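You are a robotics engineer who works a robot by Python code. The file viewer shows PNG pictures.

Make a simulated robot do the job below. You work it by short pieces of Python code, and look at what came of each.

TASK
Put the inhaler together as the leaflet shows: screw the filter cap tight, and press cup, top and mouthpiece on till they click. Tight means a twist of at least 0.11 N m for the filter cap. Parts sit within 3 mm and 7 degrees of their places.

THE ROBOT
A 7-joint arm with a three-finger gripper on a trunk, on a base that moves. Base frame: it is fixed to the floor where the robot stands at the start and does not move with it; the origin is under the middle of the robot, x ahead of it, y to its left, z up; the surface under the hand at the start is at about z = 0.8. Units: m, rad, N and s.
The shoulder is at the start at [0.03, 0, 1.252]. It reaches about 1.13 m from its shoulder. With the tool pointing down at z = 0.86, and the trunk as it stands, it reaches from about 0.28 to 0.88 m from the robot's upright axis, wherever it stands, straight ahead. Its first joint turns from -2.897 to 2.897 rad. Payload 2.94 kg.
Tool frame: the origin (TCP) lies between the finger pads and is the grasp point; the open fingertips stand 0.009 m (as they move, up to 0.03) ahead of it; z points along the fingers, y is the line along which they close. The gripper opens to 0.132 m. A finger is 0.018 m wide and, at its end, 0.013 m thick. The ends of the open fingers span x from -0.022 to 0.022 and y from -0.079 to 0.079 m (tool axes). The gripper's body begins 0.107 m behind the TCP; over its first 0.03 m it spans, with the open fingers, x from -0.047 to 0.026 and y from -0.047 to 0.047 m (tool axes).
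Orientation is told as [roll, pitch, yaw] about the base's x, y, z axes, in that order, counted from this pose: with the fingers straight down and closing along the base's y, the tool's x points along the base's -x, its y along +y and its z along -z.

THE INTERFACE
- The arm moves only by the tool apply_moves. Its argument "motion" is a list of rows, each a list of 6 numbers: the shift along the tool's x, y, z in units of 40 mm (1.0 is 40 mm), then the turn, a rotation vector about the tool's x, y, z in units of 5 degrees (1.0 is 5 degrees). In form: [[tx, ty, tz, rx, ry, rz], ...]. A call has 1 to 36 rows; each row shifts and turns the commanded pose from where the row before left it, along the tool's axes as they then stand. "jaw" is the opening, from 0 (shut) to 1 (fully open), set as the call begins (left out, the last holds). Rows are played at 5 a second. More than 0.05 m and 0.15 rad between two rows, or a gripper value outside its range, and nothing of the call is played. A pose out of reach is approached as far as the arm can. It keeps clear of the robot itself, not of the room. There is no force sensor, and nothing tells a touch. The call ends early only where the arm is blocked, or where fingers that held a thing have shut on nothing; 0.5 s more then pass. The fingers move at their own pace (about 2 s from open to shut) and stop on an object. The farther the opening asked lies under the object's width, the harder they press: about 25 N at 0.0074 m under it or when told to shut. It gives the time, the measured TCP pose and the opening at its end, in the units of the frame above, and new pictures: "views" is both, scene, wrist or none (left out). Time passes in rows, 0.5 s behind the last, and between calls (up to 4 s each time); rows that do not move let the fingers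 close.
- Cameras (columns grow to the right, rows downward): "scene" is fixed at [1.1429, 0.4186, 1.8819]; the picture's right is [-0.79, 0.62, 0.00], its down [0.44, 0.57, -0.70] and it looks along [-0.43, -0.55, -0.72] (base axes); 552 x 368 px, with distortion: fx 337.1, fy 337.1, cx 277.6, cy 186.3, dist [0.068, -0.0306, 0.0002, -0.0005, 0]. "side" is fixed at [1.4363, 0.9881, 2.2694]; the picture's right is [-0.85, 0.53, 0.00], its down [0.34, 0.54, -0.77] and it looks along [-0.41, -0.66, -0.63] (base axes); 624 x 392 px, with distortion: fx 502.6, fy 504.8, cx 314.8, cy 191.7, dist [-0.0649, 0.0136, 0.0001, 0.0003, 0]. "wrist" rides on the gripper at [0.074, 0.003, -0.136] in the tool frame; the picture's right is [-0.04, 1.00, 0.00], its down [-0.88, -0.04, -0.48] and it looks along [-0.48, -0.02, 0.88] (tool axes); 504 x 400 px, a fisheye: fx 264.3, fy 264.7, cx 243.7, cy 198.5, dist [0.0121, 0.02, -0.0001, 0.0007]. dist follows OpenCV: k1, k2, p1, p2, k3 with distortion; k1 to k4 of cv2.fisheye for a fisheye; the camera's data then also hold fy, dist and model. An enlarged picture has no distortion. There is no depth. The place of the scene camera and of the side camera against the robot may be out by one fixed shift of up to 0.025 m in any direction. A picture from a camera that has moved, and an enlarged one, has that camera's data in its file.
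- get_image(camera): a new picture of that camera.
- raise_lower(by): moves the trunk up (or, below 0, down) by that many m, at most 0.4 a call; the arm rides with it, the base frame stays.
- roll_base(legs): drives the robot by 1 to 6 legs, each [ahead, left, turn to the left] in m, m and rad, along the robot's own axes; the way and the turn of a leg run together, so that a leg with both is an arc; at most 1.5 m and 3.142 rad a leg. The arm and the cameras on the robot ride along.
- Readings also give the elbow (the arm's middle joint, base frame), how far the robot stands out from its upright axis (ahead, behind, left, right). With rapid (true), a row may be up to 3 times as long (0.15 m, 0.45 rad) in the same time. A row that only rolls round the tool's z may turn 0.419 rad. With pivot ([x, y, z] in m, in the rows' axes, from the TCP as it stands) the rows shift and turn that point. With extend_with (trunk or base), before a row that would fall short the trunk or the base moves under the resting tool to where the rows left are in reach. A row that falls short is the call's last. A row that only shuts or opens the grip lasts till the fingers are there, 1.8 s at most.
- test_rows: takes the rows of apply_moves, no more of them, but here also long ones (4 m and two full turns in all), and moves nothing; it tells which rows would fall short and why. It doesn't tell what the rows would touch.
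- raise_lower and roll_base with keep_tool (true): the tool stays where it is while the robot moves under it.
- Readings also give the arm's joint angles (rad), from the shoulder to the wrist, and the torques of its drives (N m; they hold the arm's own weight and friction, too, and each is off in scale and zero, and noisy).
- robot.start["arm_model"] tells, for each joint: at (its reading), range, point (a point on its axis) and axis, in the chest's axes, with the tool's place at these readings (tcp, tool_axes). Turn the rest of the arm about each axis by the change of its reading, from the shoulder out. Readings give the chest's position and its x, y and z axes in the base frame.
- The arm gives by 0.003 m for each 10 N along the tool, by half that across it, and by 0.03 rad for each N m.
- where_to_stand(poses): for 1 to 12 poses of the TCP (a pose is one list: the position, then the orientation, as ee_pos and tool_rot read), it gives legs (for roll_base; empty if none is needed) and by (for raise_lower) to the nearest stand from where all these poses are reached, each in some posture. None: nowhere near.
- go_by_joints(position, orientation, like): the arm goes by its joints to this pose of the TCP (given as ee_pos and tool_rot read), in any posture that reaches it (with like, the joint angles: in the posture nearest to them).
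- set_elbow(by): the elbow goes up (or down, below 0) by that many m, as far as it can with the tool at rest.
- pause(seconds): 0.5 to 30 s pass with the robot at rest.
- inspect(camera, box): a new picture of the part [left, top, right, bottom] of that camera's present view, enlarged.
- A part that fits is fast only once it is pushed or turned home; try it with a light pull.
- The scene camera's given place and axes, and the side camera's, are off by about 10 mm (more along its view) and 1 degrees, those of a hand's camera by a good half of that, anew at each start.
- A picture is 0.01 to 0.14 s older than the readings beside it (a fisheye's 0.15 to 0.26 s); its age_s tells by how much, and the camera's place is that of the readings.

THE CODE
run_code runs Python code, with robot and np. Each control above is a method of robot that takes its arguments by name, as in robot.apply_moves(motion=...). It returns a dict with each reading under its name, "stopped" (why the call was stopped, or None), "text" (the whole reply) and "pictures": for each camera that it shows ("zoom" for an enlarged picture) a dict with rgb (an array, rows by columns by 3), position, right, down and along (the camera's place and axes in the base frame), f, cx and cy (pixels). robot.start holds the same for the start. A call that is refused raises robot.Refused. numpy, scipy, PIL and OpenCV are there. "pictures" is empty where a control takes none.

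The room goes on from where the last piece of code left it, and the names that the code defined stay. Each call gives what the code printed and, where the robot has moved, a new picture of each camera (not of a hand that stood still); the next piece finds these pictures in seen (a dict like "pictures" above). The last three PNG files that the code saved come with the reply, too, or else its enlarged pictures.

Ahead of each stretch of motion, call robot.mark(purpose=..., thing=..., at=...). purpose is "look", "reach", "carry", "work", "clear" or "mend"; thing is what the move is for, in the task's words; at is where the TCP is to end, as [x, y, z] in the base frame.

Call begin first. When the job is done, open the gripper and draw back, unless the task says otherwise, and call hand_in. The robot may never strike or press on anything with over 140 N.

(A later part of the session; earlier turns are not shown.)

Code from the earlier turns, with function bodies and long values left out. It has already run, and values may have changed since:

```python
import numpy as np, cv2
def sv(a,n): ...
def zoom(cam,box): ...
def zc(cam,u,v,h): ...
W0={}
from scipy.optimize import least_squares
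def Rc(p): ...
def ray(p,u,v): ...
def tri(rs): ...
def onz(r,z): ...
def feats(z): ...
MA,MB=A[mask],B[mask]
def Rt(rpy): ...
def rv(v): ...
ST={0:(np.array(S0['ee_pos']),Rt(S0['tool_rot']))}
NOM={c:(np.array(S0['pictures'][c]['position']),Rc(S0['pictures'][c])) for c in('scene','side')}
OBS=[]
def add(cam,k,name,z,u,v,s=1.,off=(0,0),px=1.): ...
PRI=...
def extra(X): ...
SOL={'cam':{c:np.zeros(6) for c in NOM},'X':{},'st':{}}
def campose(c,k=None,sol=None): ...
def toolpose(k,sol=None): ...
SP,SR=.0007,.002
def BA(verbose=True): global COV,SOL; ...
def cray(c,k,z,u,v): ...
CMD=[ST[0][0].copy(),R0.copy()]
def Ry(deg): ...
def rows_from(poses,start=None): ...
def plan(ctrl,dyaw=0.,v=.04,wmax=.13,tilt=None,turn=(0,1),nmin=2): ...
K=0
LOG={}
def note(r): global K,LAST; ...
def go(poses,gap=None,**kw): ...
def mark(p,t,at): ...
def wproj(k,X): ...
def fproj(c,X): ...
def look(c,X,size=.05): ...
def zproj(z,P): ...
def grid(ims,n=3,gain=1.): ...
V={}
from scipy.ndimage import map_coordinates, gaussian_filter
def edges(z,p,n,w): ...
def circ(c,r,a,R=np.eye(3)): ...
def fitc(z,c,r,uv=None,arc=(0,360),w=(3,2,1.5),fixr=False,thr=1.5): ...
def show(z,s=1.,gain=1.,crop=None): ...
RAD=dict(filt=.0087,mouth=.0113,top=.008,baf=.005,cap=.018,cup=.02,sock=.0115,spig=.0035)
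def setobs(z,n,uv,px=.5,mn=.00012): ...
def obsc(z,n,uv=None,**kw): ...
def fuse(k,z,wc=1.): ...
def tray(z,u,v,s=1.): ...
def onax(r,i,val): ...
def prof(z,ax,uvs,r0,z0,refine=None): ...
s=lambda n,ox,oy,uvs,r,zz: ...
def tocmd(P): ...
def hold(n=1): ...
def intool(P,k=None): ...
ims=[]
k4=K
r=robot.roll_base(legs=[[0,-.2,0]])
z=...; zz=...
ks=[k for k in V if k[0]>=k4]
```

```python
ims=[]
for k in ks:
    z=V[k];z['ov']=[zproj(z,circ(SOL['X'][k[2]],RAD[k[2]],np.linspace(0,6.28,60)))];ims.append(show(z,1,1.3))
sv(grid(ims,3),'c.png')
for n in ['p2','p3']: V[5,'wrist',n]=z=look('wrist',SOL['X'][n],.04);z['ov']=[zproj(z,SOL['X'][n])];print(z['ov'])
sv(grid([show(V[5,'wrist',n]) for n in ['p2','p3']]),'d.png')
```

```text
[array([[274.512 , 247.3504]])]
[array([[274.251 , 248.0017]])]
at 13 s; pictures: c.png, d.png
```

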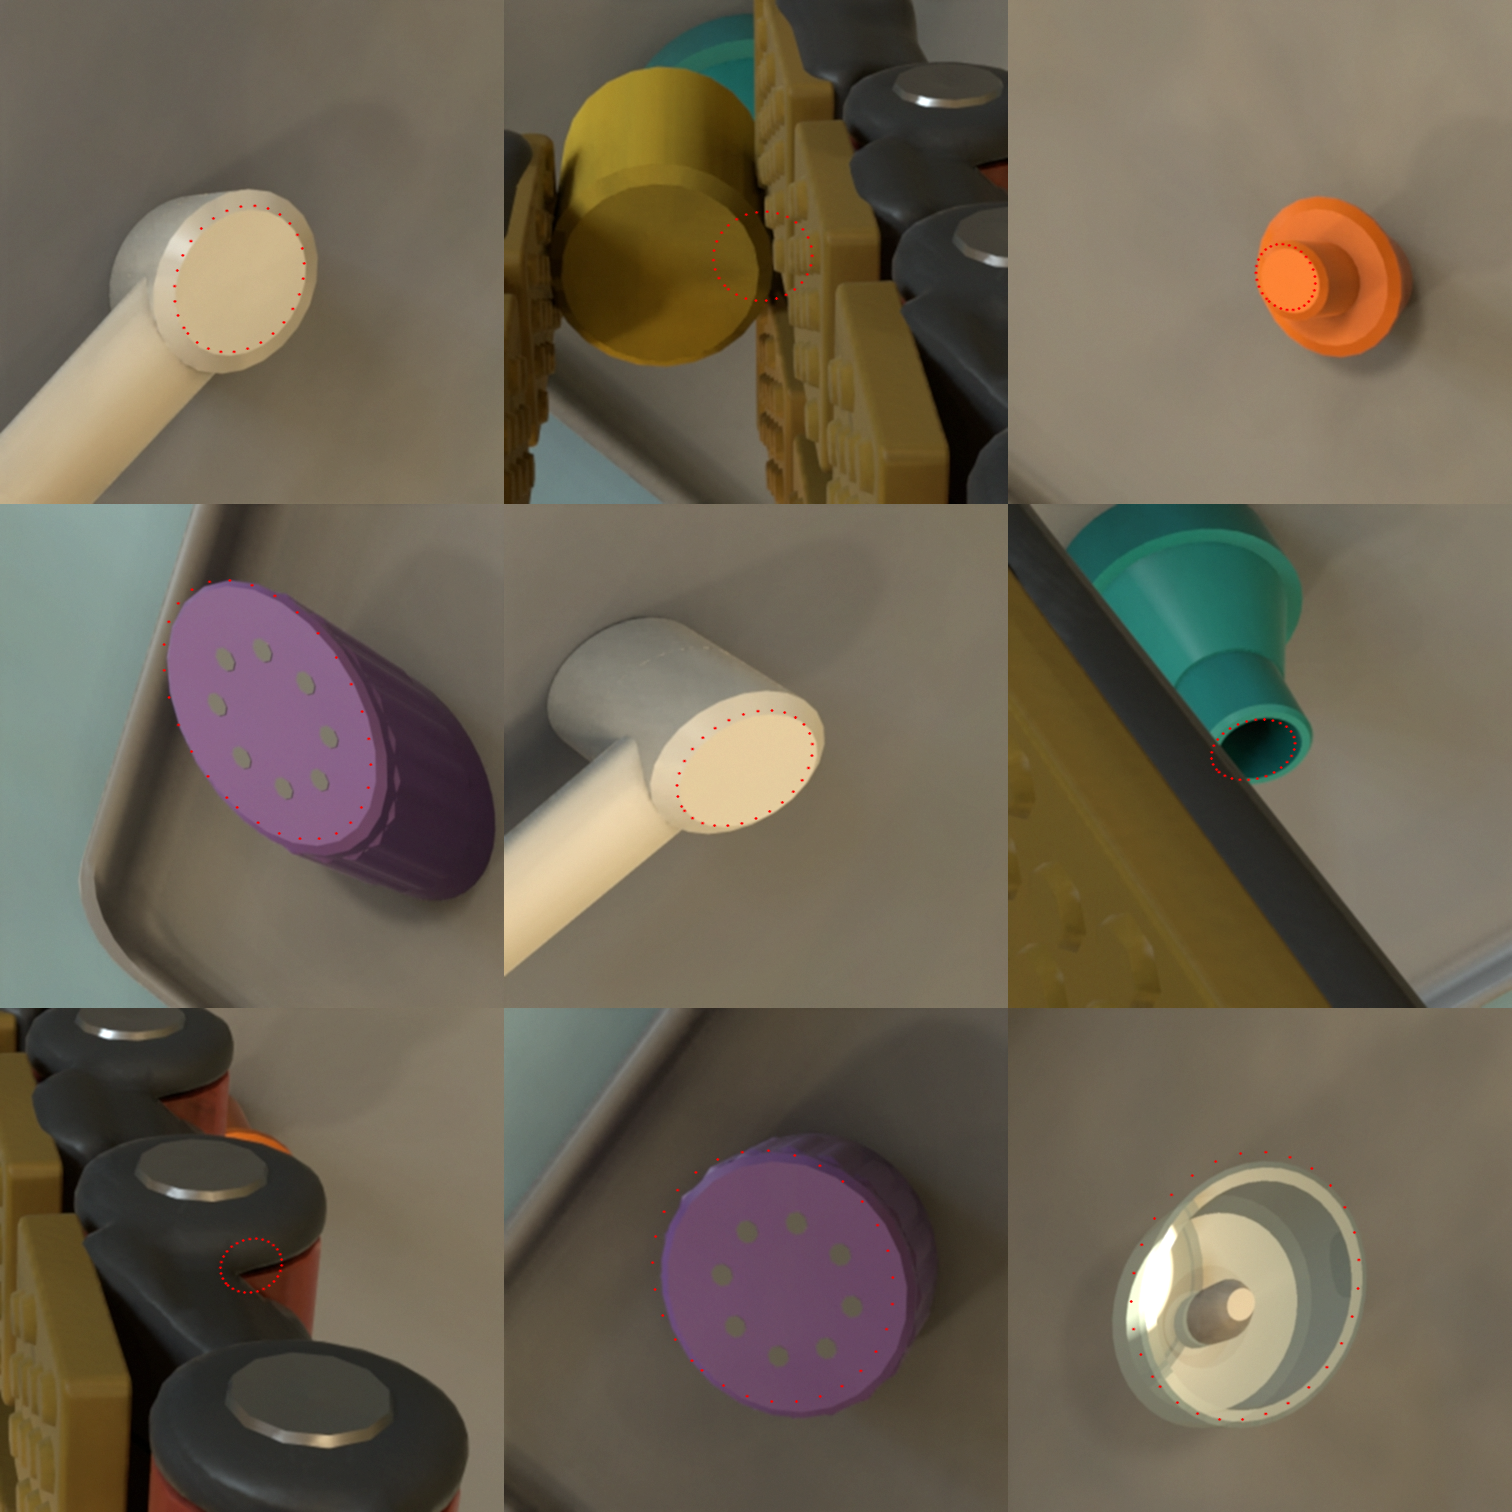

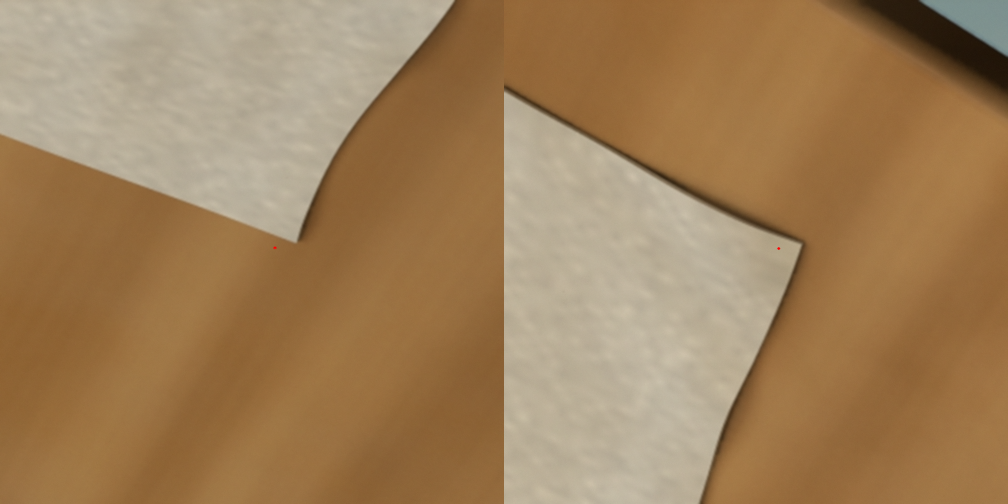

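```python
for k,uv in [((4,'mouth'),(240,279)),((4,'baf'),(279,279)),((4,'cap'),(273,215)),((5,'mouth'),(243,265)),((5,'cap'),(282,282)),((5,'cup'),(239,285))]): obsc(V[k[0],'wrist',k[1]],k[1],uv)
setobs(V[5,'wrist','p2'],'p2',(297.5,242.5),1.5);setobs(V[5,'wrist','p3'],'p3',(298,244),1.5)
SOL['b']=np.zeros(3);KB=5
def toolpose(k,sol=None):
    sol=sol or SOL;d=sol['st'].get(k,np.zeros(6));return ST[k][0]+d[:3],rv(d[3:])@ST[k][1]
def BA(verbose=True):
    global SOL,COV
    from collections import Counter
    cnt=Counter(o[2] for o in OBS);names=[n for n in cnt if cnt[n]>1 or n in PRI];obs=[o for o in OBS if o[2] in names]
    ks=sorted({o[1] for o in obs if o[0]=='wrist' or o[2].startswith('T_')});cams=list(NOM)
    x0=[SOL['cam'][c] for c in cams]+[SOL['st'].get(k,np.zeros(6)) for k in ks]
    for n in names:
        if n in SOL['X']: x0.append(SOL['X'][n])
        elif n in PRI: x0.append(PRI[n][0])
        else:
            rs=[]
            for c,k,m,xy,s in obs:
                if m==n:
                    t,R=campose(c,k);d=R@np.r_[xy,1];d/=np.linalg.norm(d)
                    if n.startswith('T_'): p,Q=toolpose(k);t=Q.T@(t-p);d=Q.T@d
                    rs.append((t,d))
            x0.append(tri(rs)[0])
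    x0=np.concatenate(x0+[SOL['b']]);o1=18+6*len(ks)
    def un(x): return {'b':x[-3:],'cam':{c:x[6*i:6*i+6] for i,c in enumerate(cams)},'st':{k:x[18+6*i:24+6*i] for i,k in enumerate(ks)},'X':{n:x[o1+3*i:o1+3*i+3] for i,n in enumerate(names)}}
    ci=np.array([cams.index(o[0]) for o in obs]);ki=np.array([ks.index(o[1]) if o[1] in ks else 0 for o in obs]);ni=np.array([names.index(o[2]) for o in obs])
    isT=np.array([o[2].startswith('T_') for o in obs]);isW=ci==cams.index('wrist');XY=np.array([o[3] for o in obs]);SG=np.array([o[4] for o in obs])*np.sqrt(1+(XY**2).sum(1))
    P_=np.array([ST[k][0] for k in ks]);Q_=np.array([ST[k][1] for k in ks]);a1=np.c_[MA,np.ones(len(MA))];b1=np.c_[MB,np.ones(len(MB))];old=np.array(ks)<KB
    def f(x):
        s=un(x);st=x[18:o1].reshape(-1,6);P=(P_+st[:,:3])[ki];Q=(rv(st[:,3:])@Q_)[ki];X=x[o1:-3].reshape(-1,3)[ni]
        X=np.where(isT[:,None],P+np.einsum('nij,nj->ni',Q,X),X)
        X=np.where(isW[:,None],np.einsum('nji,nj->ni',Q,X-P),X)
        cp=[campose(c,None,s) for c in cams];T=np.array([c[0] for c in cp])[ci];R=np.array([c[1] for c in cp])[ci]
        Y=np.einsum('nji,nj->ni',R,X-T);e=[((Y[:,:2]/Y[:,2:]-XY)/SG[:,None]).ravel()]
        (ta,Ra),(tb,Rb)=cp[0],cp[1];t=ta-tb;E=Rb.T@np.array([[0,-t[2],t[1]],[t[2],0,-t[0]],[-t[1],t[0],0]])@Ra
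        l=a1@E.T;m=b1@E;e.append((l*b1).sum(1)/np.sqrt((l[:,:2]**2).sum(1)+(m[:,:2]**2).sum(1))/.0004)
        for c in cams: e.append(s['cam'][c]/([.008]*3+[.01]*3 if c=='wrist' else [.018]*3+[.015]*3))
        b=s['b'];sb=np.zeros_like(st);sb[:,0]=b[0]-b[2]*P_[:,1];sb[:,1]=b[1]+b[2]*P_[:,0];sb[:,5]=b[2]
        e.append(((st-sb*old[:,None])/([SP]*3+[SR]*3)).ravel());e.append(b/[.002,.002,.003])
        for n in PRI:
            if n in names: e.append((s['X'][n]-PRI[n][0])/PRI[n][1])
        e.append(extra(s['X']));return np.concatenate(e)
    r=least_squares(f,x0,x_scale=1e-3,max_nfev=8);r=least_squares(f,r.x,loss='soft_l1',f_scale=2,x_scale=1e-3,max_nfev=15)
    keep=SOL['X'];SOL=un(r.x);SOL['X']={**keep,**SOL['X']};COV=un(np.sqrt(np.diag(np.linalg.inv(r.jac.T@r.jac))))
    e=r.fun[:2*len(obs)].reshape(-1,2)
    print('rms %.2f'%np.sqrt((e**2).mean()),'bad',[(o[0],o[1],o[2],q.round(1)) for o,q in zip(obs,e) if np.abs(q).max()>3],'base',SOL['b'])
    if verbose:
        print('wrist',SOL['cam']['wrist'],COV['cam']['wrist'])
        for n in names:
            if verbose is True or n in verbose: print(n,SOL['X'][n],COV['X'][n])
SP,SR=.0006,.0015
BA(['cap','cup','sock','spig','baf'])
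tg=tocmd(SOL['X']['sock']+[0,0,.0443+.055]);print(tg)
pl=plan([[.76,-.25,1.03],[tg[0],tg[1],1.02],tg]);print(len(pl),robot.test_rows(motion=rows_from(pl))['text'])
go(pl)
for c in ['wrist','scene','side']: V[K,c,'sock']=look(c,SOL['X']['sock'],.03);V[K,c,'spig']=look(c,SOL['X']['spig'],.025)
fuse(K,V[K,'wrist','sock'],0)
sv(grid([show(V[K,c,n],1 if c=='wrist' else 1.35,1.3,252) for n in['sock','spig'] for c in ['wrist','scene','side']]),'e.png')
```

```text
Traceback (most recent call last):
  File "code19", line 1
    for k,uv in [((4,'mouth'),(240,279)),((4,'baf'),(279,279)),((4,'cap'),(273,215)),((5,'mouth'),(243,265)),((5,'cap'),(282,282)),((5,'cup'),(239,285))]): obsc(V[k[0],'wrist',k[1]],k[1],uv)
                                                                                                                                                         ^
SyntaxError: unmatched ')'
at 13 s; pictures: none, as the robot has not moved
```

```python
for k,uv in [((4,'mouth'),(240,279)),((4,'baf'),(279,279)),((4,'cap'),(273,215)),((5,'mouth'),(243,265)),((5,'cap'),(282,282)),((5,'cup'),(239,285))]: obsc(V[k[0],'wrist',k[1]],k[1],uv)
setobs(V[5,'wrist','p2'],'p2',(297.5,242.5),1.5);setobs(V[5,'wrist','p3'],'p3',(298,244),1.5)
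SOL['b']=np.zeros(3);KB=5
def BA(verbose=True):
    global SOL,COV
    from collections import Counter
    cnt=Counter(o[2] for o in OBS);names=[n for n in cnt if cnt[n]>1 or n in PRI];obs=[o for o in OBS if o[2] in names]
    ks=sorted({o[1] for o in obs if o[0]=='wrist' or o[2].startswith('T_')});cams=list(NOM)
    x0=[SOL['cam'][c] for c in cams]+[SOL['st'].get(k,np.zeros(6)) for k in ks]
    for n in names:
        if n in SOL['X']: x0.append(SOL['X'][n])
        elif n in PRI: x0.append(PRI[n][0])
        else:
            rs=[]
            for c,k,m,xy,s in obs:
                if m==n:
                    t,R=campose(c,k);d=R@np.r_[xy,1];d/=np.linalg.norm(d)
                    if n.startswith('T_'): p,Q=toolpose(k);t=Q.T@(t-p);d=Q.T@d
                    rs.append((t,d))
            x0.append(tri(rs)[0])
    x0=np.concatenate(x0+[SOL['b']]);o1=18+6*len(ks)
    def un(x): return {'b':x[-3:],'cam':{c:x[6*i:6*i+6] for i,c in enumerate(cams)},'st':{k:x[18+6*i:24+6*i] for i,k in enumerate(ks)},'X':{n:x[o1+3*i:o1+3*i+3] for i,n in enumerate(names)}}
    ci=np.array([cams.index(o[0]) for o in obs]);ki=np.array([ks.index(o[1]) if o[1] in ks else 0 for o in obs]);ni=np.array([names.index(o[2]) for o in obs])
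    isT=np.array([o[2].startswith('T_') for o in obs]);isW=ci==cams.index('wrist');XY=np.array([o[3] for o in obs]);SG=np.array([o[4] for o in obs])*np.sqrt(1+(XY**2).sum(1))
    P_=np.array([ST[k][0] for k in ks]);Q_=np.array([ST[k][1] for k in ks]);a1=np.c_[MA,np.ones(len(MA))];b1=np.c_[MB,np.ones(len(MB))];old=np.array(ks)<KB
    def f(x):
        s=un(x);st=x[18:o1].reshape(-1,6);P=(P_+st[:,:3])[ki];Q=(rv(st[:,3:])@Q_)[ki];X=x[o1:-3].reshape(-1,3)[ni]
        X=np.where(isT[:,None],P+np.einsum('nij,nj->ni',Q,X),X)
        X=np.where(isW[:,None],np.einsum('nji,nj->ni',Q,X-P),X)
        cp=[campose(c,None,s) for c in cams];T=np.array([c[0] for c in cp])[ci];R=np.array([c[1] for c in cp])[ci]
        Y=np.einsum('nji,nj->ni',R,X-T);e=[((Y[:,:2]/Y[:,2:]-XY)/SG[:,None]).ravel()]
        (ta,Ra),(tb,Rb)=cp[0],cp[1];t=ta-tb;E=Rb.T@np.array([[0,-t[2],t[1]],[t[2],0,-t[0]],[-t[1],t[0],0]])@Ra
        l=a1@E.T;m=b1@E;e.append((l*b1).sum(1)/np.sqrt((l[:,:2]**2).sum(1)+(m[:,:2]**2).sum(1))/.0004)
        for c in cams: e.append(s['cam'][c]/([.008]*3+[.01]*3 if c=='wrist' else [.018]*3+[.015]*3))
        b=s['b'];sb=np.zeros_like(st);sb[:,0]=b[0]-b[2]*P_[:,1];sb[:,1]=b[1]+b[2]*P_[:,0];sb[:,5]=b[2]
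        e.append(((st-sb*old[:,None])/([SP]*3+[SR]*3)).ravel());e.append(b/[.002,.002,.003])
        for n in PRI:
            if n in names: e.append((s['X'][n]-PRI[n][0])/PRI[n][1])
        e.append(extra(s['X']));return np.concatenate(e)
    r=least_squares(f,x0,x_scale=1e-3,max_nfev=8);r=least_squares(f,r.x,loss='soft_l1',f_scale=2,x_scale=1e-3,max_nfev=15)
    keep=SOL['X'];SOL=un(r.x);SOL['X']={**keep,**SOL['X']};COV=un(np.sqrt(np.diag(np.linalg.inv(r.jac.T@r.jac))))
    e=r.fun[:2*len(obs)].reshape(-1,2)
    print('rms %.2f'%np.sqrt((e**2).mean()),'bad',[(o[0],o[1],o[2],q.round(1)) for o,q in zip(obs,e) if np.abs(q).max()>3],'base',SOL['b'])
    if verbose:
        print('wrist',SOL['cam']['wrist'],COV['cam']['wrist'])
        for n in names:
            if verbose is True or n in verbose: print(n,SOL['X'][n],COV['X'][n])
SP,SR=.0006,.0015
BA(['cap','cup','sock','spig','baf'])
tg=tocmd(SOL['X']['sock']+[0,0,.0443+.055]);print(tg);assert np.linalg.norm(tg-[.79,-.41,.995])<.01
pl=plan([[.76,-.25,1.03],[tg[0],tg[1],1.02],tg]);t=robot.test_rows(motion=rows_from(pl))['text'];print(len(pl),t);assert 'every row' in t
go(pl)
for c in ['wrist','scene','side']: V[K,c,'sock']=look(c,SOL['X']['sock'],.03);V[K,c,'spig']=look(c,SOL['X']['spig'],.025)
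fuse(K,V[K,'wrist','sock'],0)
sv(grid([show(V[K,c,n],1 if c=='wrist' else 1.35,1.3,252) for n in['sock','spig'] for c in ['wrist','scene','side']]),'e.png')
```

```text
wrist 4 mouth [0.5064 0.2186 0.839 ] r 10.99 [239.8 283.8] rms 0.37 use 1.00
wrist 4 baf [0.6336 0.0974 0.8587] r 4.79 [281.9 280.7] rms 0.10 use 1.00
wrist 4 cap [ 0.6495 -0.0617  0.8354] r 18.34 [272.8 216.1] rms 0.47 use 0.79
wrist 5 mouth [0.506  0.2188 0.839 ] r 11.07 [243.3 266.6] rms 0.67 use 0.63
wrist 5 cap [ 0.649  -0.0601  0.8354] r 18.13 [283.1 282.3] rms 0.22 use 1.00
wrist 5 cup [ 0.5227 -0.0213  0.8596] r 19.67 [241.3 288.9] rms 0.64 use 0.46
rms 0.33 bad [] base [-0.0001  0.0005  0.0015]
wrist [-0.0026 -0.0014  0.0089  0.0017 -0.0033 -0.0061] [0.0005 0.0004 0.0008 0.0022 0.0016 0.0016]
spig [ 0.7626 -0.315   0.8999] [0.0011 0.001  0.0012]
baf [0.633  0.0983 0.8588] [0.0008 0.0008 0.001 ]
cap [ 0.649  -0.0605  0.8359] [0.0008 0.0007 0.001 ]
cup [ 0.5222 -0.0214  0.8591] [0.0007 0.0007 0.001 ]
sock [ 0.7894 -0.4078  0.8954] [0.0012 0.001  0.0013]
[ 0.7913 -0.4071  0.9941]
14 every row is in reach
6 t 17.2 stopped None pos [0.7912, -0.4086, 0.9942] rot [0.002, 0.001, 0.787] gap 0.0184 | meas-cmd mm [-0.1 -1.5  0.1] mrad [1. 2. 2.]
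   q [0.267, 0.902, 0.297, 0.88, 0.002, 1.058, -1.054] tau [0.92, -41.43, -25.71, -13.58, -0.03, 0.18, -0.15] chest [0.0083, -0.2037, 1.2517]
fuse 6 cam-cmd [-1.2 -1.  -1.2] ee-cmd [-0.1 -1.5  0.1] rot [1.1 3.1 1.9] [0.7 2.1 1.6]
at 17 s; pictures: scene, wrist, side, e.png
```

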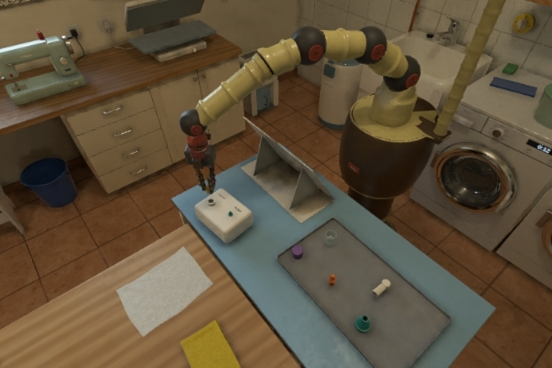

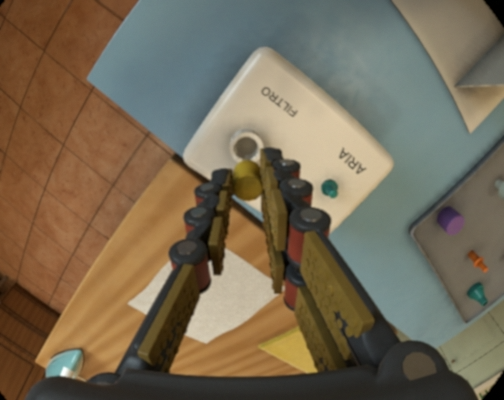

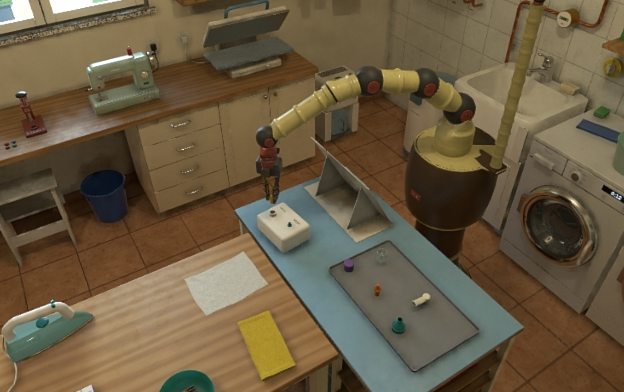

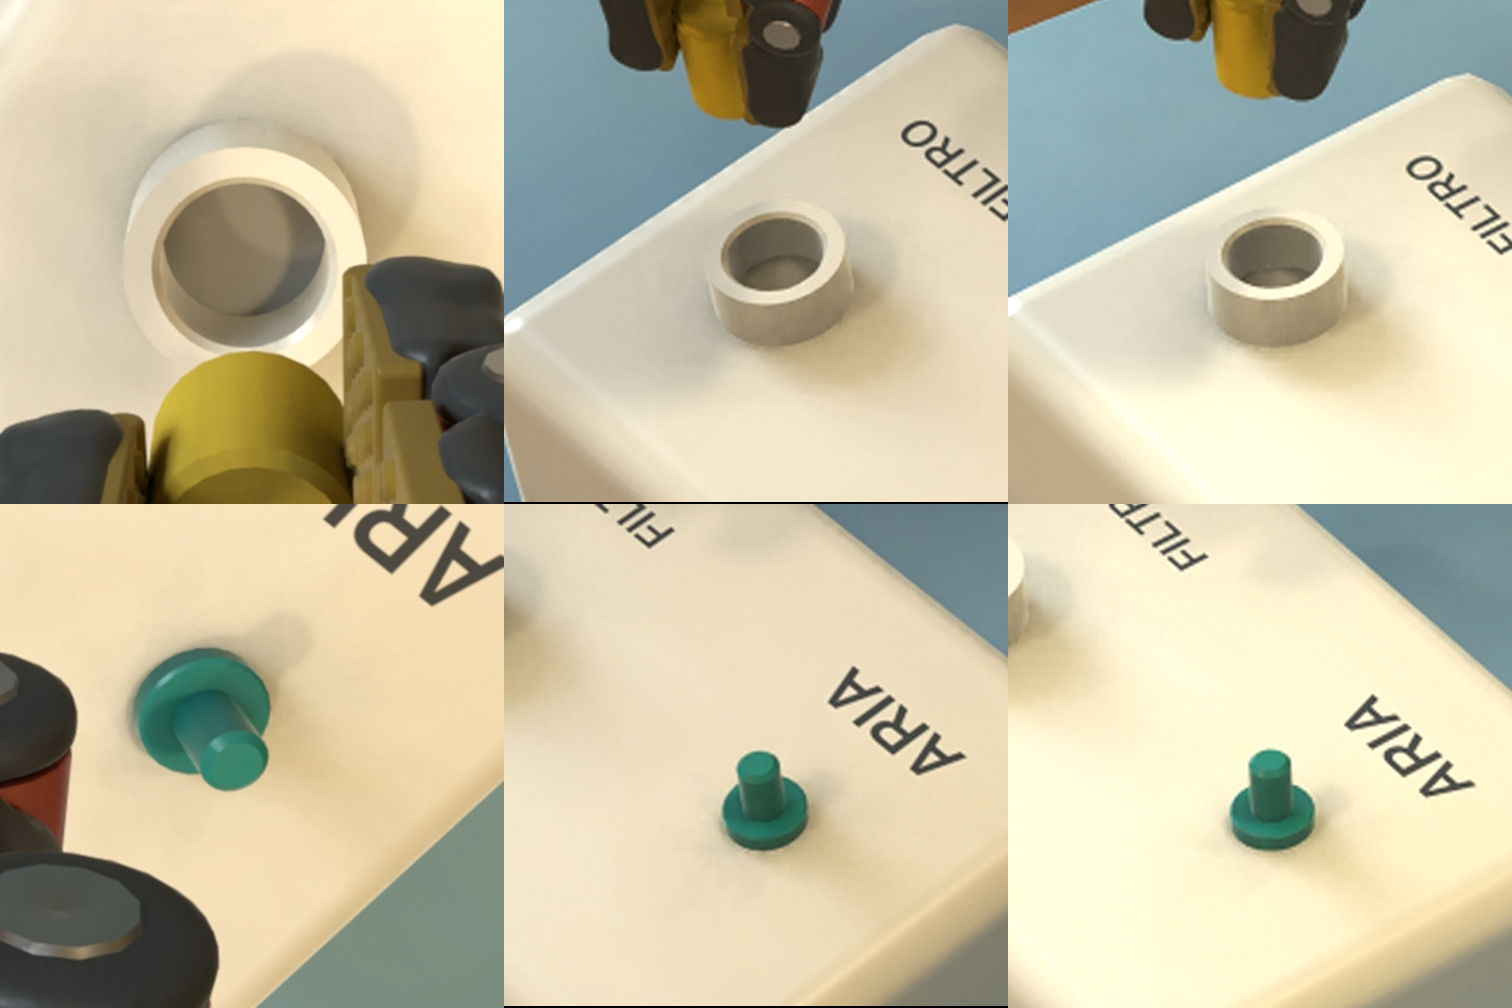

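```python
def mcurves(z,model,c,tilt=(0,0)):
    R=rv([tilt[0],tilt[1],0]);o=R.T@(campose(z['cam'],z['k'])[0]-c);az=np.arctan2(o[1],o[0]);D=np.hypot(*o[:2]);out=[]
    for m in model:
        if m[0]=='side':
            for sg in(1,-1):
                a=az+sg*np.arccos(min(1,m[1]/D));h=np.linspace(m[2],m[3],14);out.append(c+np.c_[m[1]*np.cos(a)+0*h,m[1]*np.sin(a)+0*h,h]@R.T)
        else:
            a0,a1,n=dict(full=(0,355,72),near=(-72,72,30),far=(105,255,30))[m[0]] if isinstance(m[0],str) else (*m[0],max(5,int(abs(m[0][1]-m[0][0])/5)))
            out.append(circ(c+R@[0,0,m[2]],m[1],az+np.radians(np.linspace(a0,a1,n)),R))
    return [zproj(z,P) for P in out]
def fitm(zs,model,c,free=(0,1,2),tilt=(0,0),w=(4,2.5,1.5),thr=1.2,par=(),quiet=False):
    """model: list of edges, or a function of extra parameters"""
    x=np.r_[c,tilt,par].astype(float);free=list(free)+list(range(5,len(x)));M=(lambda x:model(*x[5:])) if callable(model) else (lambda x:model)
    for ww in w:
        E=[];N=[];G=[]
        for z in zs:
            for p in mcurves(z,M(x),x[:3],x[3:5]):
                t=np.gradient(p,axis=0);n=np.c_[t[:,1],-t[:,0]];n/=np.linalg.norm(n,axis=1)[:,None];e,g=edges(z,p,n,ww)
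                if 'mask' in z: g=g*(map_coordinates(z['mask'].astype(float),[p[:,1],p[:,0]],order=0)>0)
                E.append(e);N.append(n);G.append(g)
        E,N,m=np.vstack(E),np.vstack(N),np.concatenate(G)>thr
        def f(y):
            q=x.copy();q[free]=y;return ((np.vstack([p for z in zs for p in mcurves(z,M(q),q[:3],q[3:5])])-E)*N).sum(1)[m]
        s=least_squares(f,x[free],x_scale=1e-3,loss='cauchy',f_scale=.5);x[free]=s.x
    for z in zs: z['ov']=mcurves(z,M(x),x[:3],x[3:5])
    if not quiet: print([(z['cam'],z['k']) for z in zs],'pos',(x[:3]*1e3).round(2),'tilt deg',np.degrees(x[3:5]).round(2),'par',(x[5:]*1e3).round(2),'med %.2f use %.2f'%(np.median(abs(s.fun)),m.mean()))
    return x
CAMS=['wrist','scene','side']
sockm=lambda r1,r2,r3,h1,h2,h3:[('full',r1,0),('near',r2,0),('far',r3,h1),('near',r2,h2),((130,230),r3,h3)]
x=fitm([V[6,c,'sock'] for c in CAMS],sockm,SOL['X']['sock']+[0,0,.001],par=[.0117,.0153,.0104,-.0012,-.014,-.012],w=(5,3,2,1.5));MOD={'sock':sockm(*x[5:])};xs=x
spigm=lambda r1,r2,h1,r3,h2,h3:[('full',r1,0),('near',r2,h1),('side',r2,h1-.001,-.01),((-140,140),r3,h2),('near',r3,h3)]
x=fitm([V[6,c,'spig'] for c in CAMS],spigm,tri([cray('wrist',6,V[6,'wrist','spig'],237,764-504),cray('side',6,V[6,'side','spig'],(1270-1008+169)/1.35,(760-504+10)/1.35)])[0],par=[.0033,.0045,-.0012,.009,-.014,-.017],w=(5,3,2,1.5));MOD['spig']=spigm(*x[5:])
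sv(grid([show(V[K,c,n],1.5 if c=='wrist' else 2.6,1.3,252) for n in['sock','spig'] for c in CAMS]),'e.png')
def obsm(z,n,c=None,**kw):
    x=fitm([z],MOD[n.rstrip('0123456789')],SOL['X'][n] if c is None else c,(0,1),**kw);setobs(z,n,zproj(z,x[:3])[0]);return z
OBS[:]=[o for o in OBS if o[2] not in('sock','spig')]
for n,c0 in [('sock',xs[:3]),('spig',x[:3])]:
    for c in CAMS: obsm(V[6,c,n],n,c0)
    obsm(W0['box'],n,c0)
nn=['cap','baf','top','l4','p1','p2','p3','tb1']
for n in nn: V[6,'wrist',n]=z=look('wrist',SOL['X'][n],.035);z['ov']=[zproj(z,SOL['X'][n])]
for n in nn[:3]: obsc(V[6,'wrist',n],n,w=(6,3,2))
sv(grid([show(V[6,'wrist',n],1,1.3) for n in nn],4),'f.png')
```

```text
[('wrist', 6), ('scene', 6), ('side', 6)] pos [ 789.07 -407.81  895.99] tilt deg [0. 0.] par [ 11.39  14.98  10.73  -1.49 -14.17 -13.28] med 0.28 use 0.72
[('wrist', 6), ('scene', 6), ('side', 6)] pos [ 762.75 -315.13  900.1 ] tilt deg [0. 0.] par [  3.29   4.3   -1.55   8.92 -14.64 -18.17] med 0.24 use 0.62
[('wrist', 6)] pos [ 789.22 -407.91  895.99] tilt deg [0. 0.] par [] med 0.51 use 0.30
[('scene', 6)] pos [ 789.06 -407.89  895.99] tilt deg [0. 0.] par [] med 0.24 use 0.94
[('side', 6)] pos [ 789.02 -407.64  895.99] tilt deg [0. 0.] par [] med 0.25 use 0.92
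[('wrist', 0)] pos [ 789.93 -407.6   895.99] tilt deg [0. 0.] par [] med 0.25 use 0.81
[('wrist', 6)] pos [ 762.96 -315.21  900.1 ] tilt deg [0. 0.] par [] med 0.59 use 0.22
[('scene', 6)] pos [ 762.8  -315.18  900.1 ] tilt deg [0. 0.] par [] med 0.02 use 0.79
[('side', 6)] pos [ 762.69 -315.07  900.1 ] tilt deg [0. 0.] par [] med 0.01 use 0.86
[('wrist', 0)] pos [ 763.66 -315.16  900.1 ] tilt deg [0. 0.] par [] med 0.22 use 0.85
wrist 6 cap [ 0.6505 -0.0619  0.8359] r 18.21 [225.7 246.7] rms 0.26 use 0.98
wrist 6 baf [0.6347 0.0973 0.8588] r 4.80 [231.1 247.6] rms 0.26 use 0.94
wrist 6 top [0.6602 0.2556 0.8547] r 7.86 [232.3 244.3] rms 0.07 use 1.00
at 17 s; pictures: e.png
```

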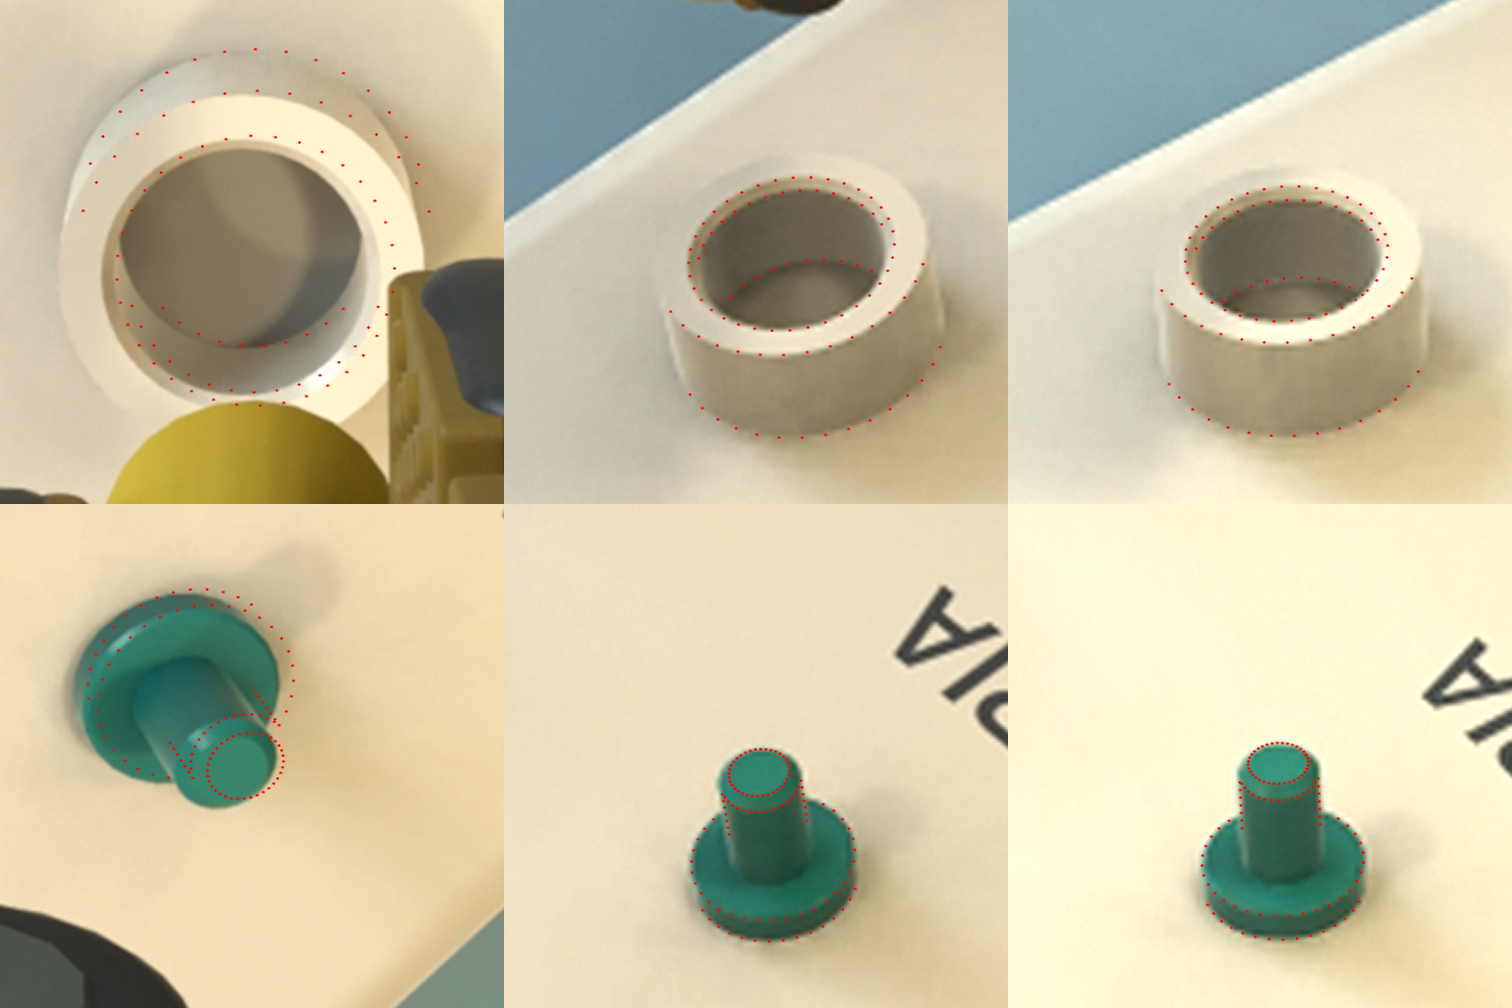

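```python
def coarse(z,model,c,R=20,tilt=(0,0)):
    if 'sm' not in z: z['sm']=gaussian_filter(z['rgb'].astype(float),(.8,.8,0))
    gy,gx=np.gradient(z['sm'],axis=(0,1));cs=mcurves(z,model,np.array(c),tilt);p=np.vstack(cs);t=np.vstack([np.gradient(q,axis=0) for q in cs]);n=np.c_[t[:,1],-t[:,0]];n/=np.linalg.norm(n,axis=1)[:,None]
    d=np.array([(a,b) for a in range(-R,R+1) for b in range(-R,R+1)]);q=np.round(p[None]+d[:,None]).astype(int);u=q[...,0].clip(0,gx.shape[1]-1);v=q[...,1].clip(0,gx.shape[0]-1)
    g=np.linalg.norm(gx[v,u]*n[None,:,:1]+gy[v,u]*n[None,:,1:],axis=-1);b=d[np.tanh(g/6).sum(1).argmax()]
    return onz(cray(z['cam'],z['k'],z,*(zproj(z,c)[0]+b)),c[2])
def obsm(z,n,c=None,R=16,**kw):
    M=MOD[n.rstrip('0123456789')];c=coarse(z,M,SOL['X'][n] if c is None else c,R)
    x=fitm([z],M,c,(0,1),w=(3,2,1.5),**kw);setobs(z,n,zproj(z,x[:3])[0]);return z
z=V[6,'wrist','sock'];y=fitm([z],sockm,coarse(z,MOD['sock'],xs[:3]),(0,1),par=[.0115,.015,.0104,-.0012,-.0142,-.0125],w=(3,2,1.5))
MOD['sock']=sockm(y[5],y[6],y[7],-.0012,-.0142,-.0128)
z=V[6,'wrist','spig'];y=fitm([z],spigm,coarse(z,MOD['spig'],x[:3]),(0,1),par=x[5:],w=(3,2,1.5));MOD['spig']=spigm(*(y[5:]+x[5:])/2)
for n,c0 in [('sock',xs[:3]),('spig',x[:3])]:
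    for c in CAMS: obsm(V[6,c,n],n,c0)
    obsm(W0['box'],n,c0)
sv(grid([show(V[K,c,n],1.5 if c=='wrist' else 2.6,1.3,200) for n in['sock','spig'] for c in CAMS]),'a.png')
sv(grid([show(V[6,'wrist',n],1,1.3) for n in nn[3:]],3),'b.png')
```

```text
[('wrist', 6)] pos [ 790.14 -408.4   895.99] tilt deg [0. 0.] par [ 11.46  15.02  10.38  -0.84 -13.77 -12.73] med 0.02 use 0.92
[('wrist', 6)] pos [ 764.   -315.59  900.1 ] tilt deg [0. 0.] par [  3.45   4.61  -1.37   8.98 -14.92 -18.44] med 0.04 use 0.88
[('wrist', 6)] pos [ 790.16 -408.38  895.99] tilt deg [0. 0.] par [] med 0.24 use 0.91
[('scene', 6)] pos [ 789.05 -407.92  895.99] tilt deg [0. 0.] par [] med 0.24 use 0.93
[('side', 6)] pos [ 788.98 -407.66  895.99] tilt deg [0. 0.] par [] med 0.24 use 0.90
[('wrist', 0)] pos [ 789.99 -407.62  895.99] tilt deg [0. 0.] par [] med 0.27 use 0.81
[('wrist', 6)] pos [ 764.  -315.7  900.1] tilt deg [0. 0.] par [] med 0.22 use 0.80
[('scene', 6)] pos [ 762.78 -315.27  900.1 ] tilt deg [0. 0.] par [] med 0.24 use 0.81
[('side', 6)] pos [ 762.64 -315.18  900.1 ] tilt deg [0. 0.] par [] med 0.24 use 0.85
[('wrist', 0)] pos [ 763.75 -315.14  900.1 ] tilt deg [0. 0.] par [] med 0.26 use 0.87
at 17 s; pictures: a.png, b.png
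```

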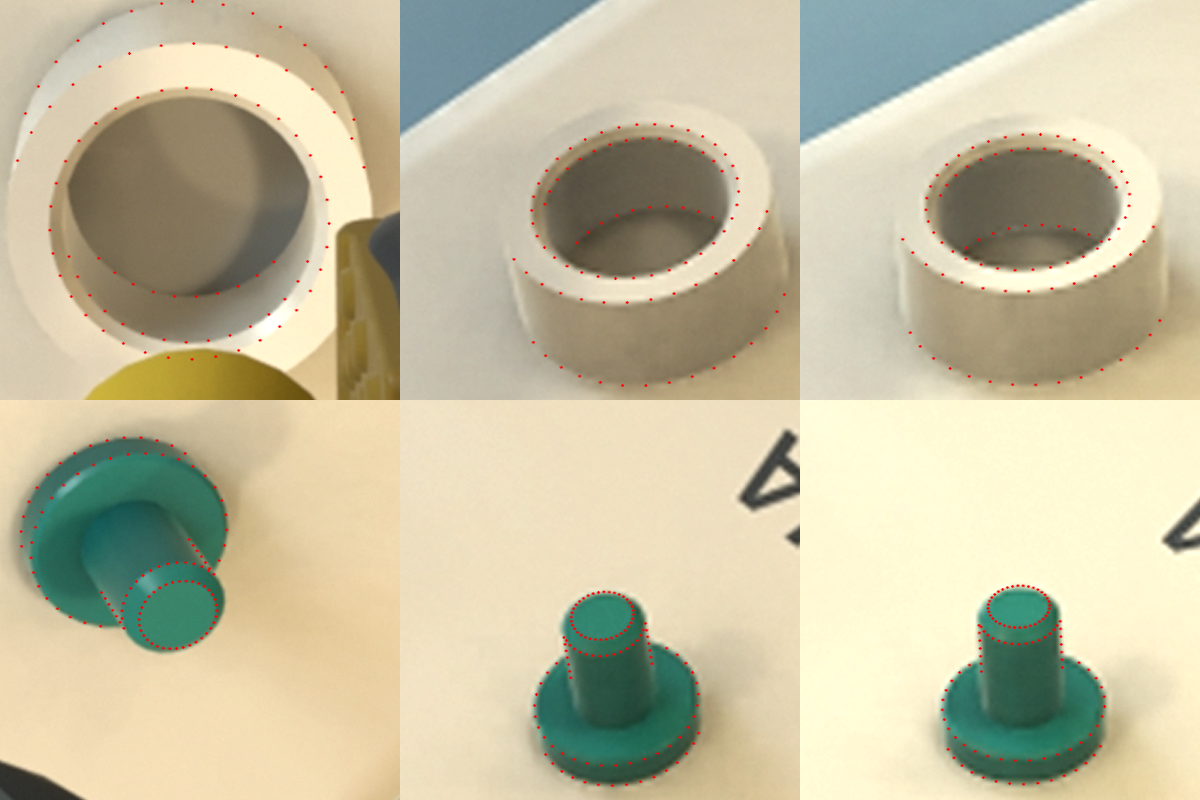

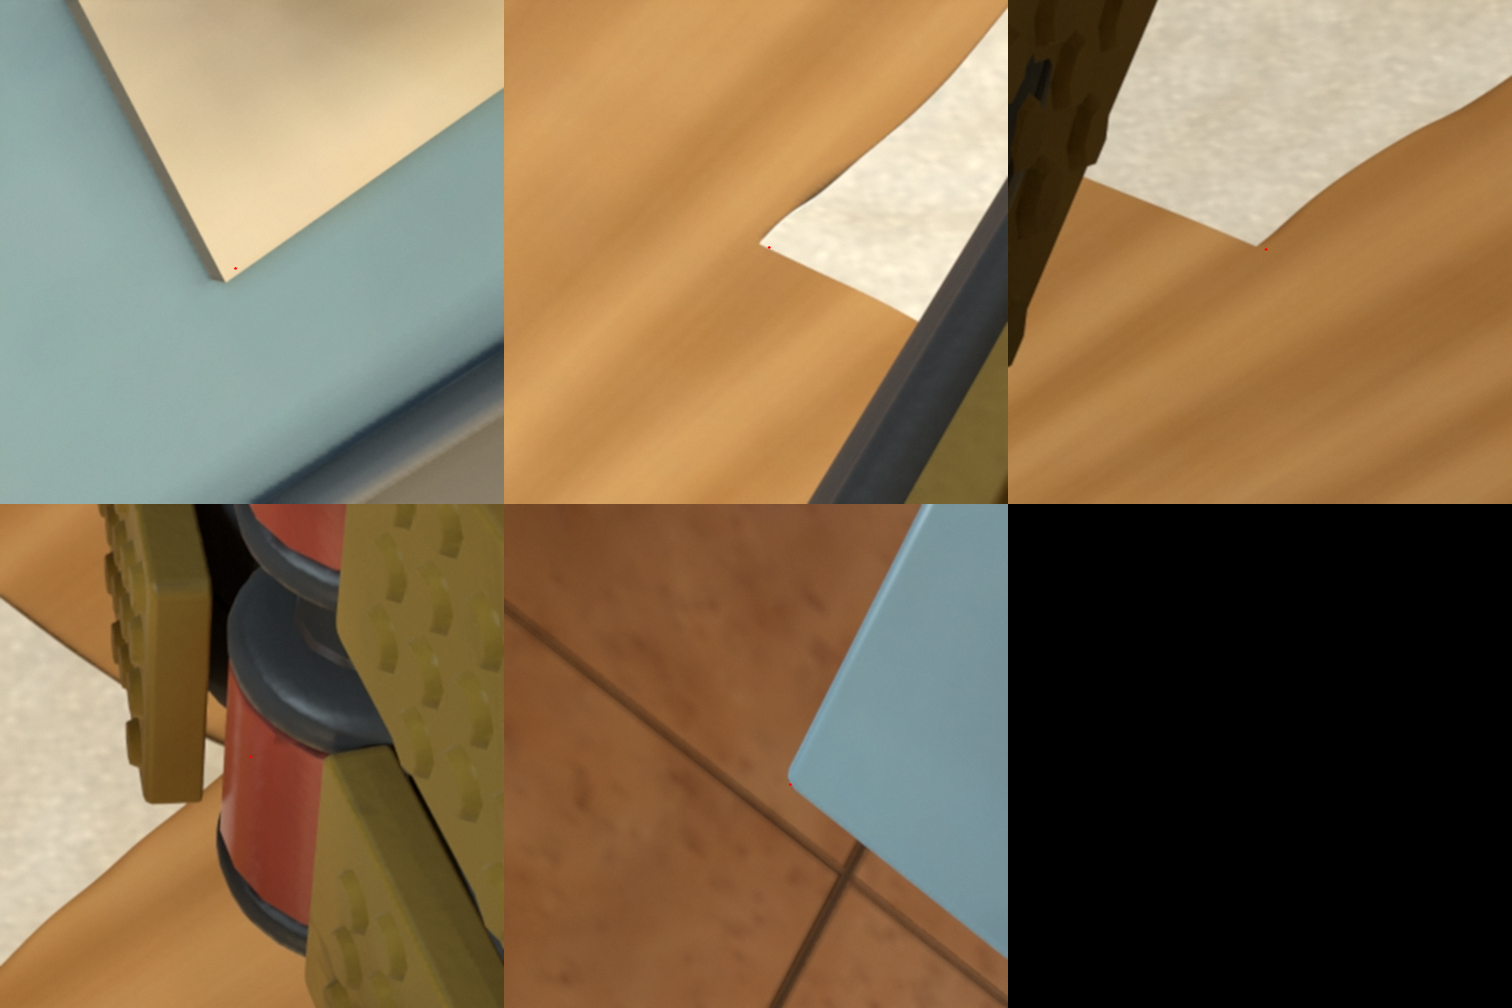

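```python
setobs(V[6,'wrist','l4'],'l4',(226,283),2);setobs(V[6,'wrist','p1'],'p1',(254,243),1.5);setobs(V[6,'wrist','p2'],'p2',(249,246),1.5)
BA(['sock','spig','cap'])
filtm=[('full',.0085,0),((-110,110),.0098,-.0013),('near',.0098,-.0247),('side',.0098,-.003,-.024)]
MOD['T_filt']=filtm
p,Q=toolpose(6);c0=p+Q@[0,.0003,.0183]
for c in CAMS: V[6,c,'held']=look(c,c0-[0,0,.01],.025)
z=V[6,'wrist','held'];x=fitm([z],filtm,coarse(z,filtm,c0),(0,1,3,4));x=fitm([z],filtm,x[:3],(0,1,2,3,4),x[3:5])
for c in CAMS[1:]: z=V[6,c,'held'];fitm([z],filtm,coarse(z,filtm,x[:3],6),(0,1))
sv(grid([show(V[K,c,'held'],1 if c=='wrist' else 2,1.6,252) for c in CAMS]),'a.png')
print(intool(x[:3]),toolpose(6)[0]-CMD[0])
V[6,'wrist','box']=z=look('wrist',[.77,-.36,.882],.15);sv(show(z,2.2,1.1),'b.png')
```

```text
rms 0.33 bad [] base [0.0001 0.0007 0.0012]
wrist [-0.0025 -0.0014  0.0087  0.0019 -0.0032 -0.0062] [0.0005 0.0003 0.0007 0.0016 0.0012 0.0013]
cap [ 0.6494 -0.0609  0.8354] [0.0006 0.0006 0.0009]
sock [ 0.7897 -0.4082  0.8963] [0.0006 0.0006 0.001 ]
spig [ 0.7634 -0.3155  0.9004] [0.0006 0.0005 0.0009]
[('wrist', 6)] pos [ 790.09 -407.56  975.39] tilt deg [0.19 0.19] par [] med 0.26 use 0.76
[('wrist', 6)] pos [ 790.3  -407.34  974.65] tilt deg [0.09 0.28] par [] med 0.23 use 0.84
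[('scene', 6)] pos [ 789.74 -407.38  974.65] tilt deg [0. 0.] par [] med 0.26 use 0.55
[('side', 6)] pos [ 789.66 -407.35  974.65] tilt deg [0. 0.] par [] med 0.24 use 0.59
[-0.0005  0.0005  0.019 ] [-0.001  -0.0009 -0.0004]
at 17 s; pictures: a.png, b.png
```

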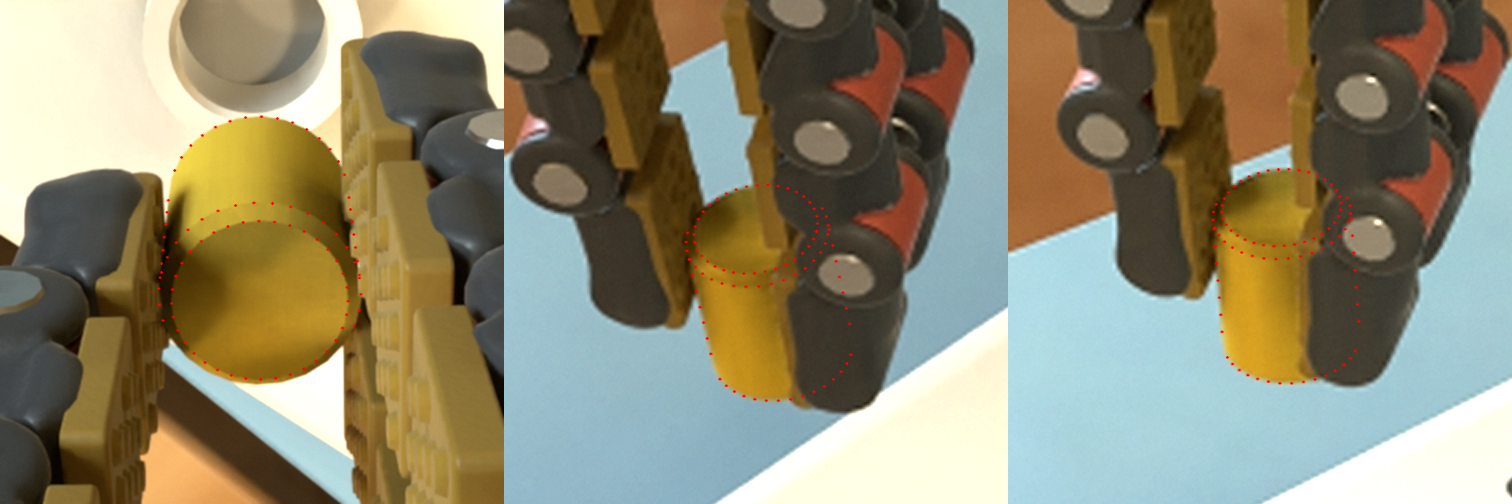

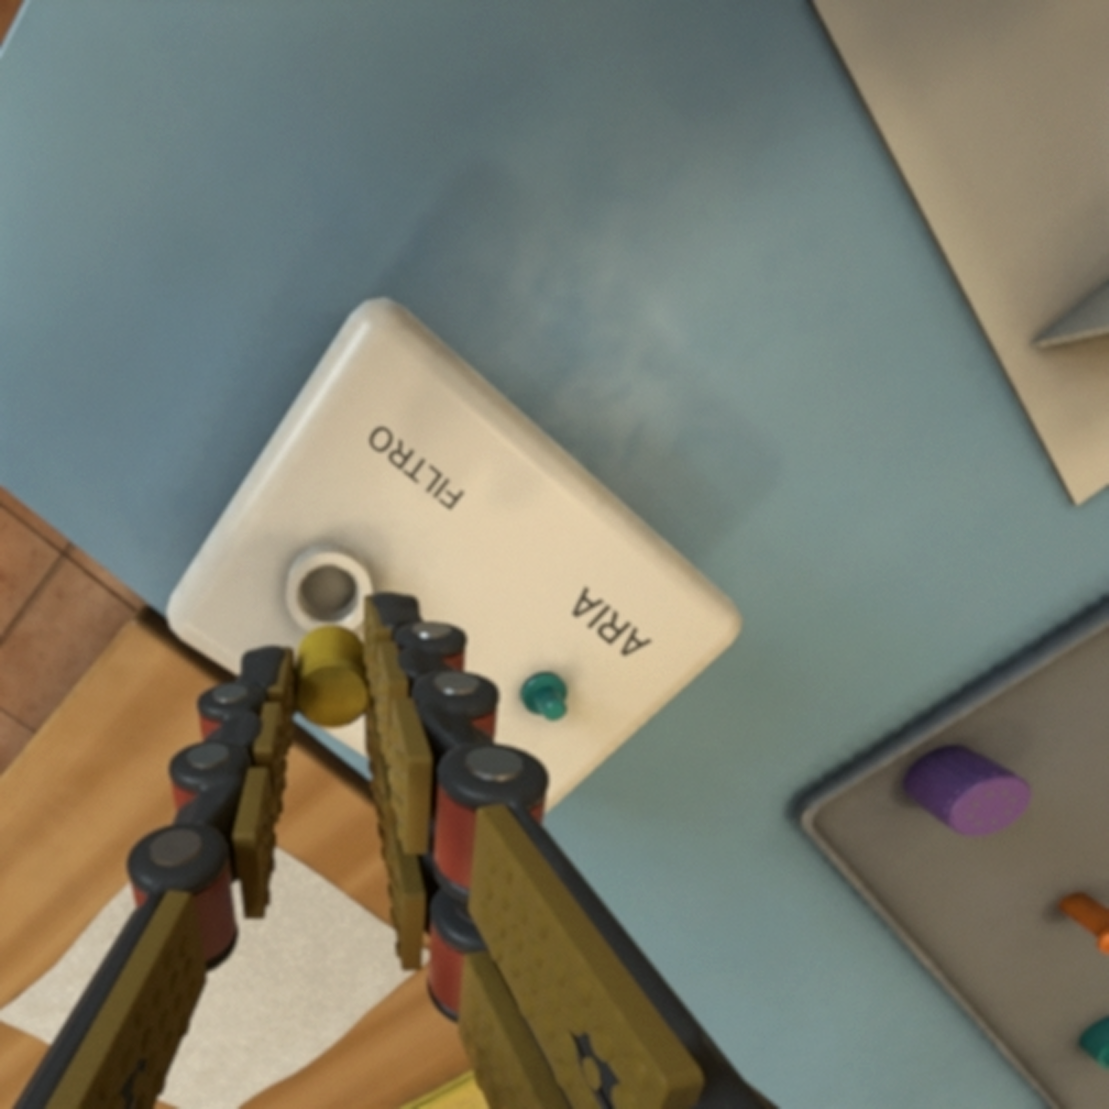

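```python
z=V[6,'wrist','box']
a,b,c_,d=[onz(cray('wrist',6,z,u/2.2,v/2.2),.877) for u,v in [(410,309),(725,591),(343,322),(175,587)]]
print('box yaw',np.degrees(np.arctan2(*(b-a)[[1,0]]))-90,np.degrees(np.arctan2(*(d-c_)[[1,0]])),np.degrees(np.arctan2(*(SOL['X']['spig']-SOL['X']['sock'])[[1,0]]))-90)
HT=np.array([-.0003,.0005,.0187])
def heldpos(): p,Q=toolpose(K);return p+Q@HT
tg=CMD[0]+SOL['X']['sock']+[0,0,.029]-heldpos()
go(plan([tg],v=.018))
for c in CAMS: V[K,c,'held']=look(c,heldpos()-[0,0,.02],.03)
V[K,'wrist','spig']=look('wrist',SOL['X']['spig'],.025);fuse(K,V[K,'wrist','held'],0)
obsm(V[K,'wrist','spig'],'spig');obsm(V[K,'wrist','held'],'sock');ims=[show(V[K,'wrist','spig']),show(V[K,'wrist','held'])]
V[K,'wrist','cap']=z=look('wrist',SOL['X']['cap'],.035);obsc(z,'cap',w=(8,4,2));ims.append(show(z))
BA(['sock']);print(heldpos(),toolpose(K)[0]-CMD[0])
for c in CAMS: z=V[K,c,'held'];fitm([z],filtm,coarse(z,filtm,heldpos(),6),(0,1));ims.append(show(z,1 if c=='wrist' else 2,1.4,252))
sv(grid(ims),'a.png')
```

```text
box yaw 6.930751477621442 7.012253029488381 15.85292285368773
7 t 18.7 stopped None pos [0.7891, -0.4083, 0.9445] rot [0.002, 0.001, 0.787] gap 0.0184 | meas-cmd mm [-1.8 -0.5  0.1] mrad [1. 2. 2.]
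   q [0.269, 0.96, 0.316, 0.862, 0.002, 0.998, -1.056] tau [1.2, -42.92, -25.1, -13.15, -0.06, 0.03, -0.18] chest [0.0087, -0.2038, 1.2517]
fuse 7 cam-cmd [-1.9 -1.6 -1.5] ee-cmd [-1.8 -0.5  0.1] rot [1.5 2.7 2.7] [0.7 2.1 1.6]
[('wrist', 7)] pos [ 762.26 -316.42  900.42] tilt deg [0. 0.] par [] med 0.25 use 0.82
[('wrist', 7)] pos [ 788.47 -409.03  896.28] tilt deg [0. 0.] par [] med 0.25 use 0.55
wrist 7 cap [ 0.6486 -0.062   0.8354] r 18.23 [237.  238.4] rms 0.28 use 0.96
rms 0.33 bad [] base [-0.      0.0009  0.0008]
wrist [-0.0026 -0.0014  0.0088  0.0023 -0.0031 -0.0057] [0.0004 0.0003 0.0007 0.0016 0.0011 0.0012]
sock [ 0.7892 -0.4085  0.8961] [0.0005 0.0005 0.0009]
[ 0.7895 -0.4078  0.9251] [-0.0012 -0.0006 -0.0006]
[('wrist', 7)] pos [ 789.57 -407.8   925.05] tilt deg [0. 0.] par [] med 0.27 use 0.80
[('scene', 7)] pos [ 789.12 -407.85  925.05] tilt deg [0. 0.] par [] med 0.24 use 0.57
[('side', 7)] pos [ 789.1  -407.62  925.05] tilt deg [0. 0.] par [] med 0.24 use 0.61
at 19 s; pictures: scene, wrist, side, a.png
```

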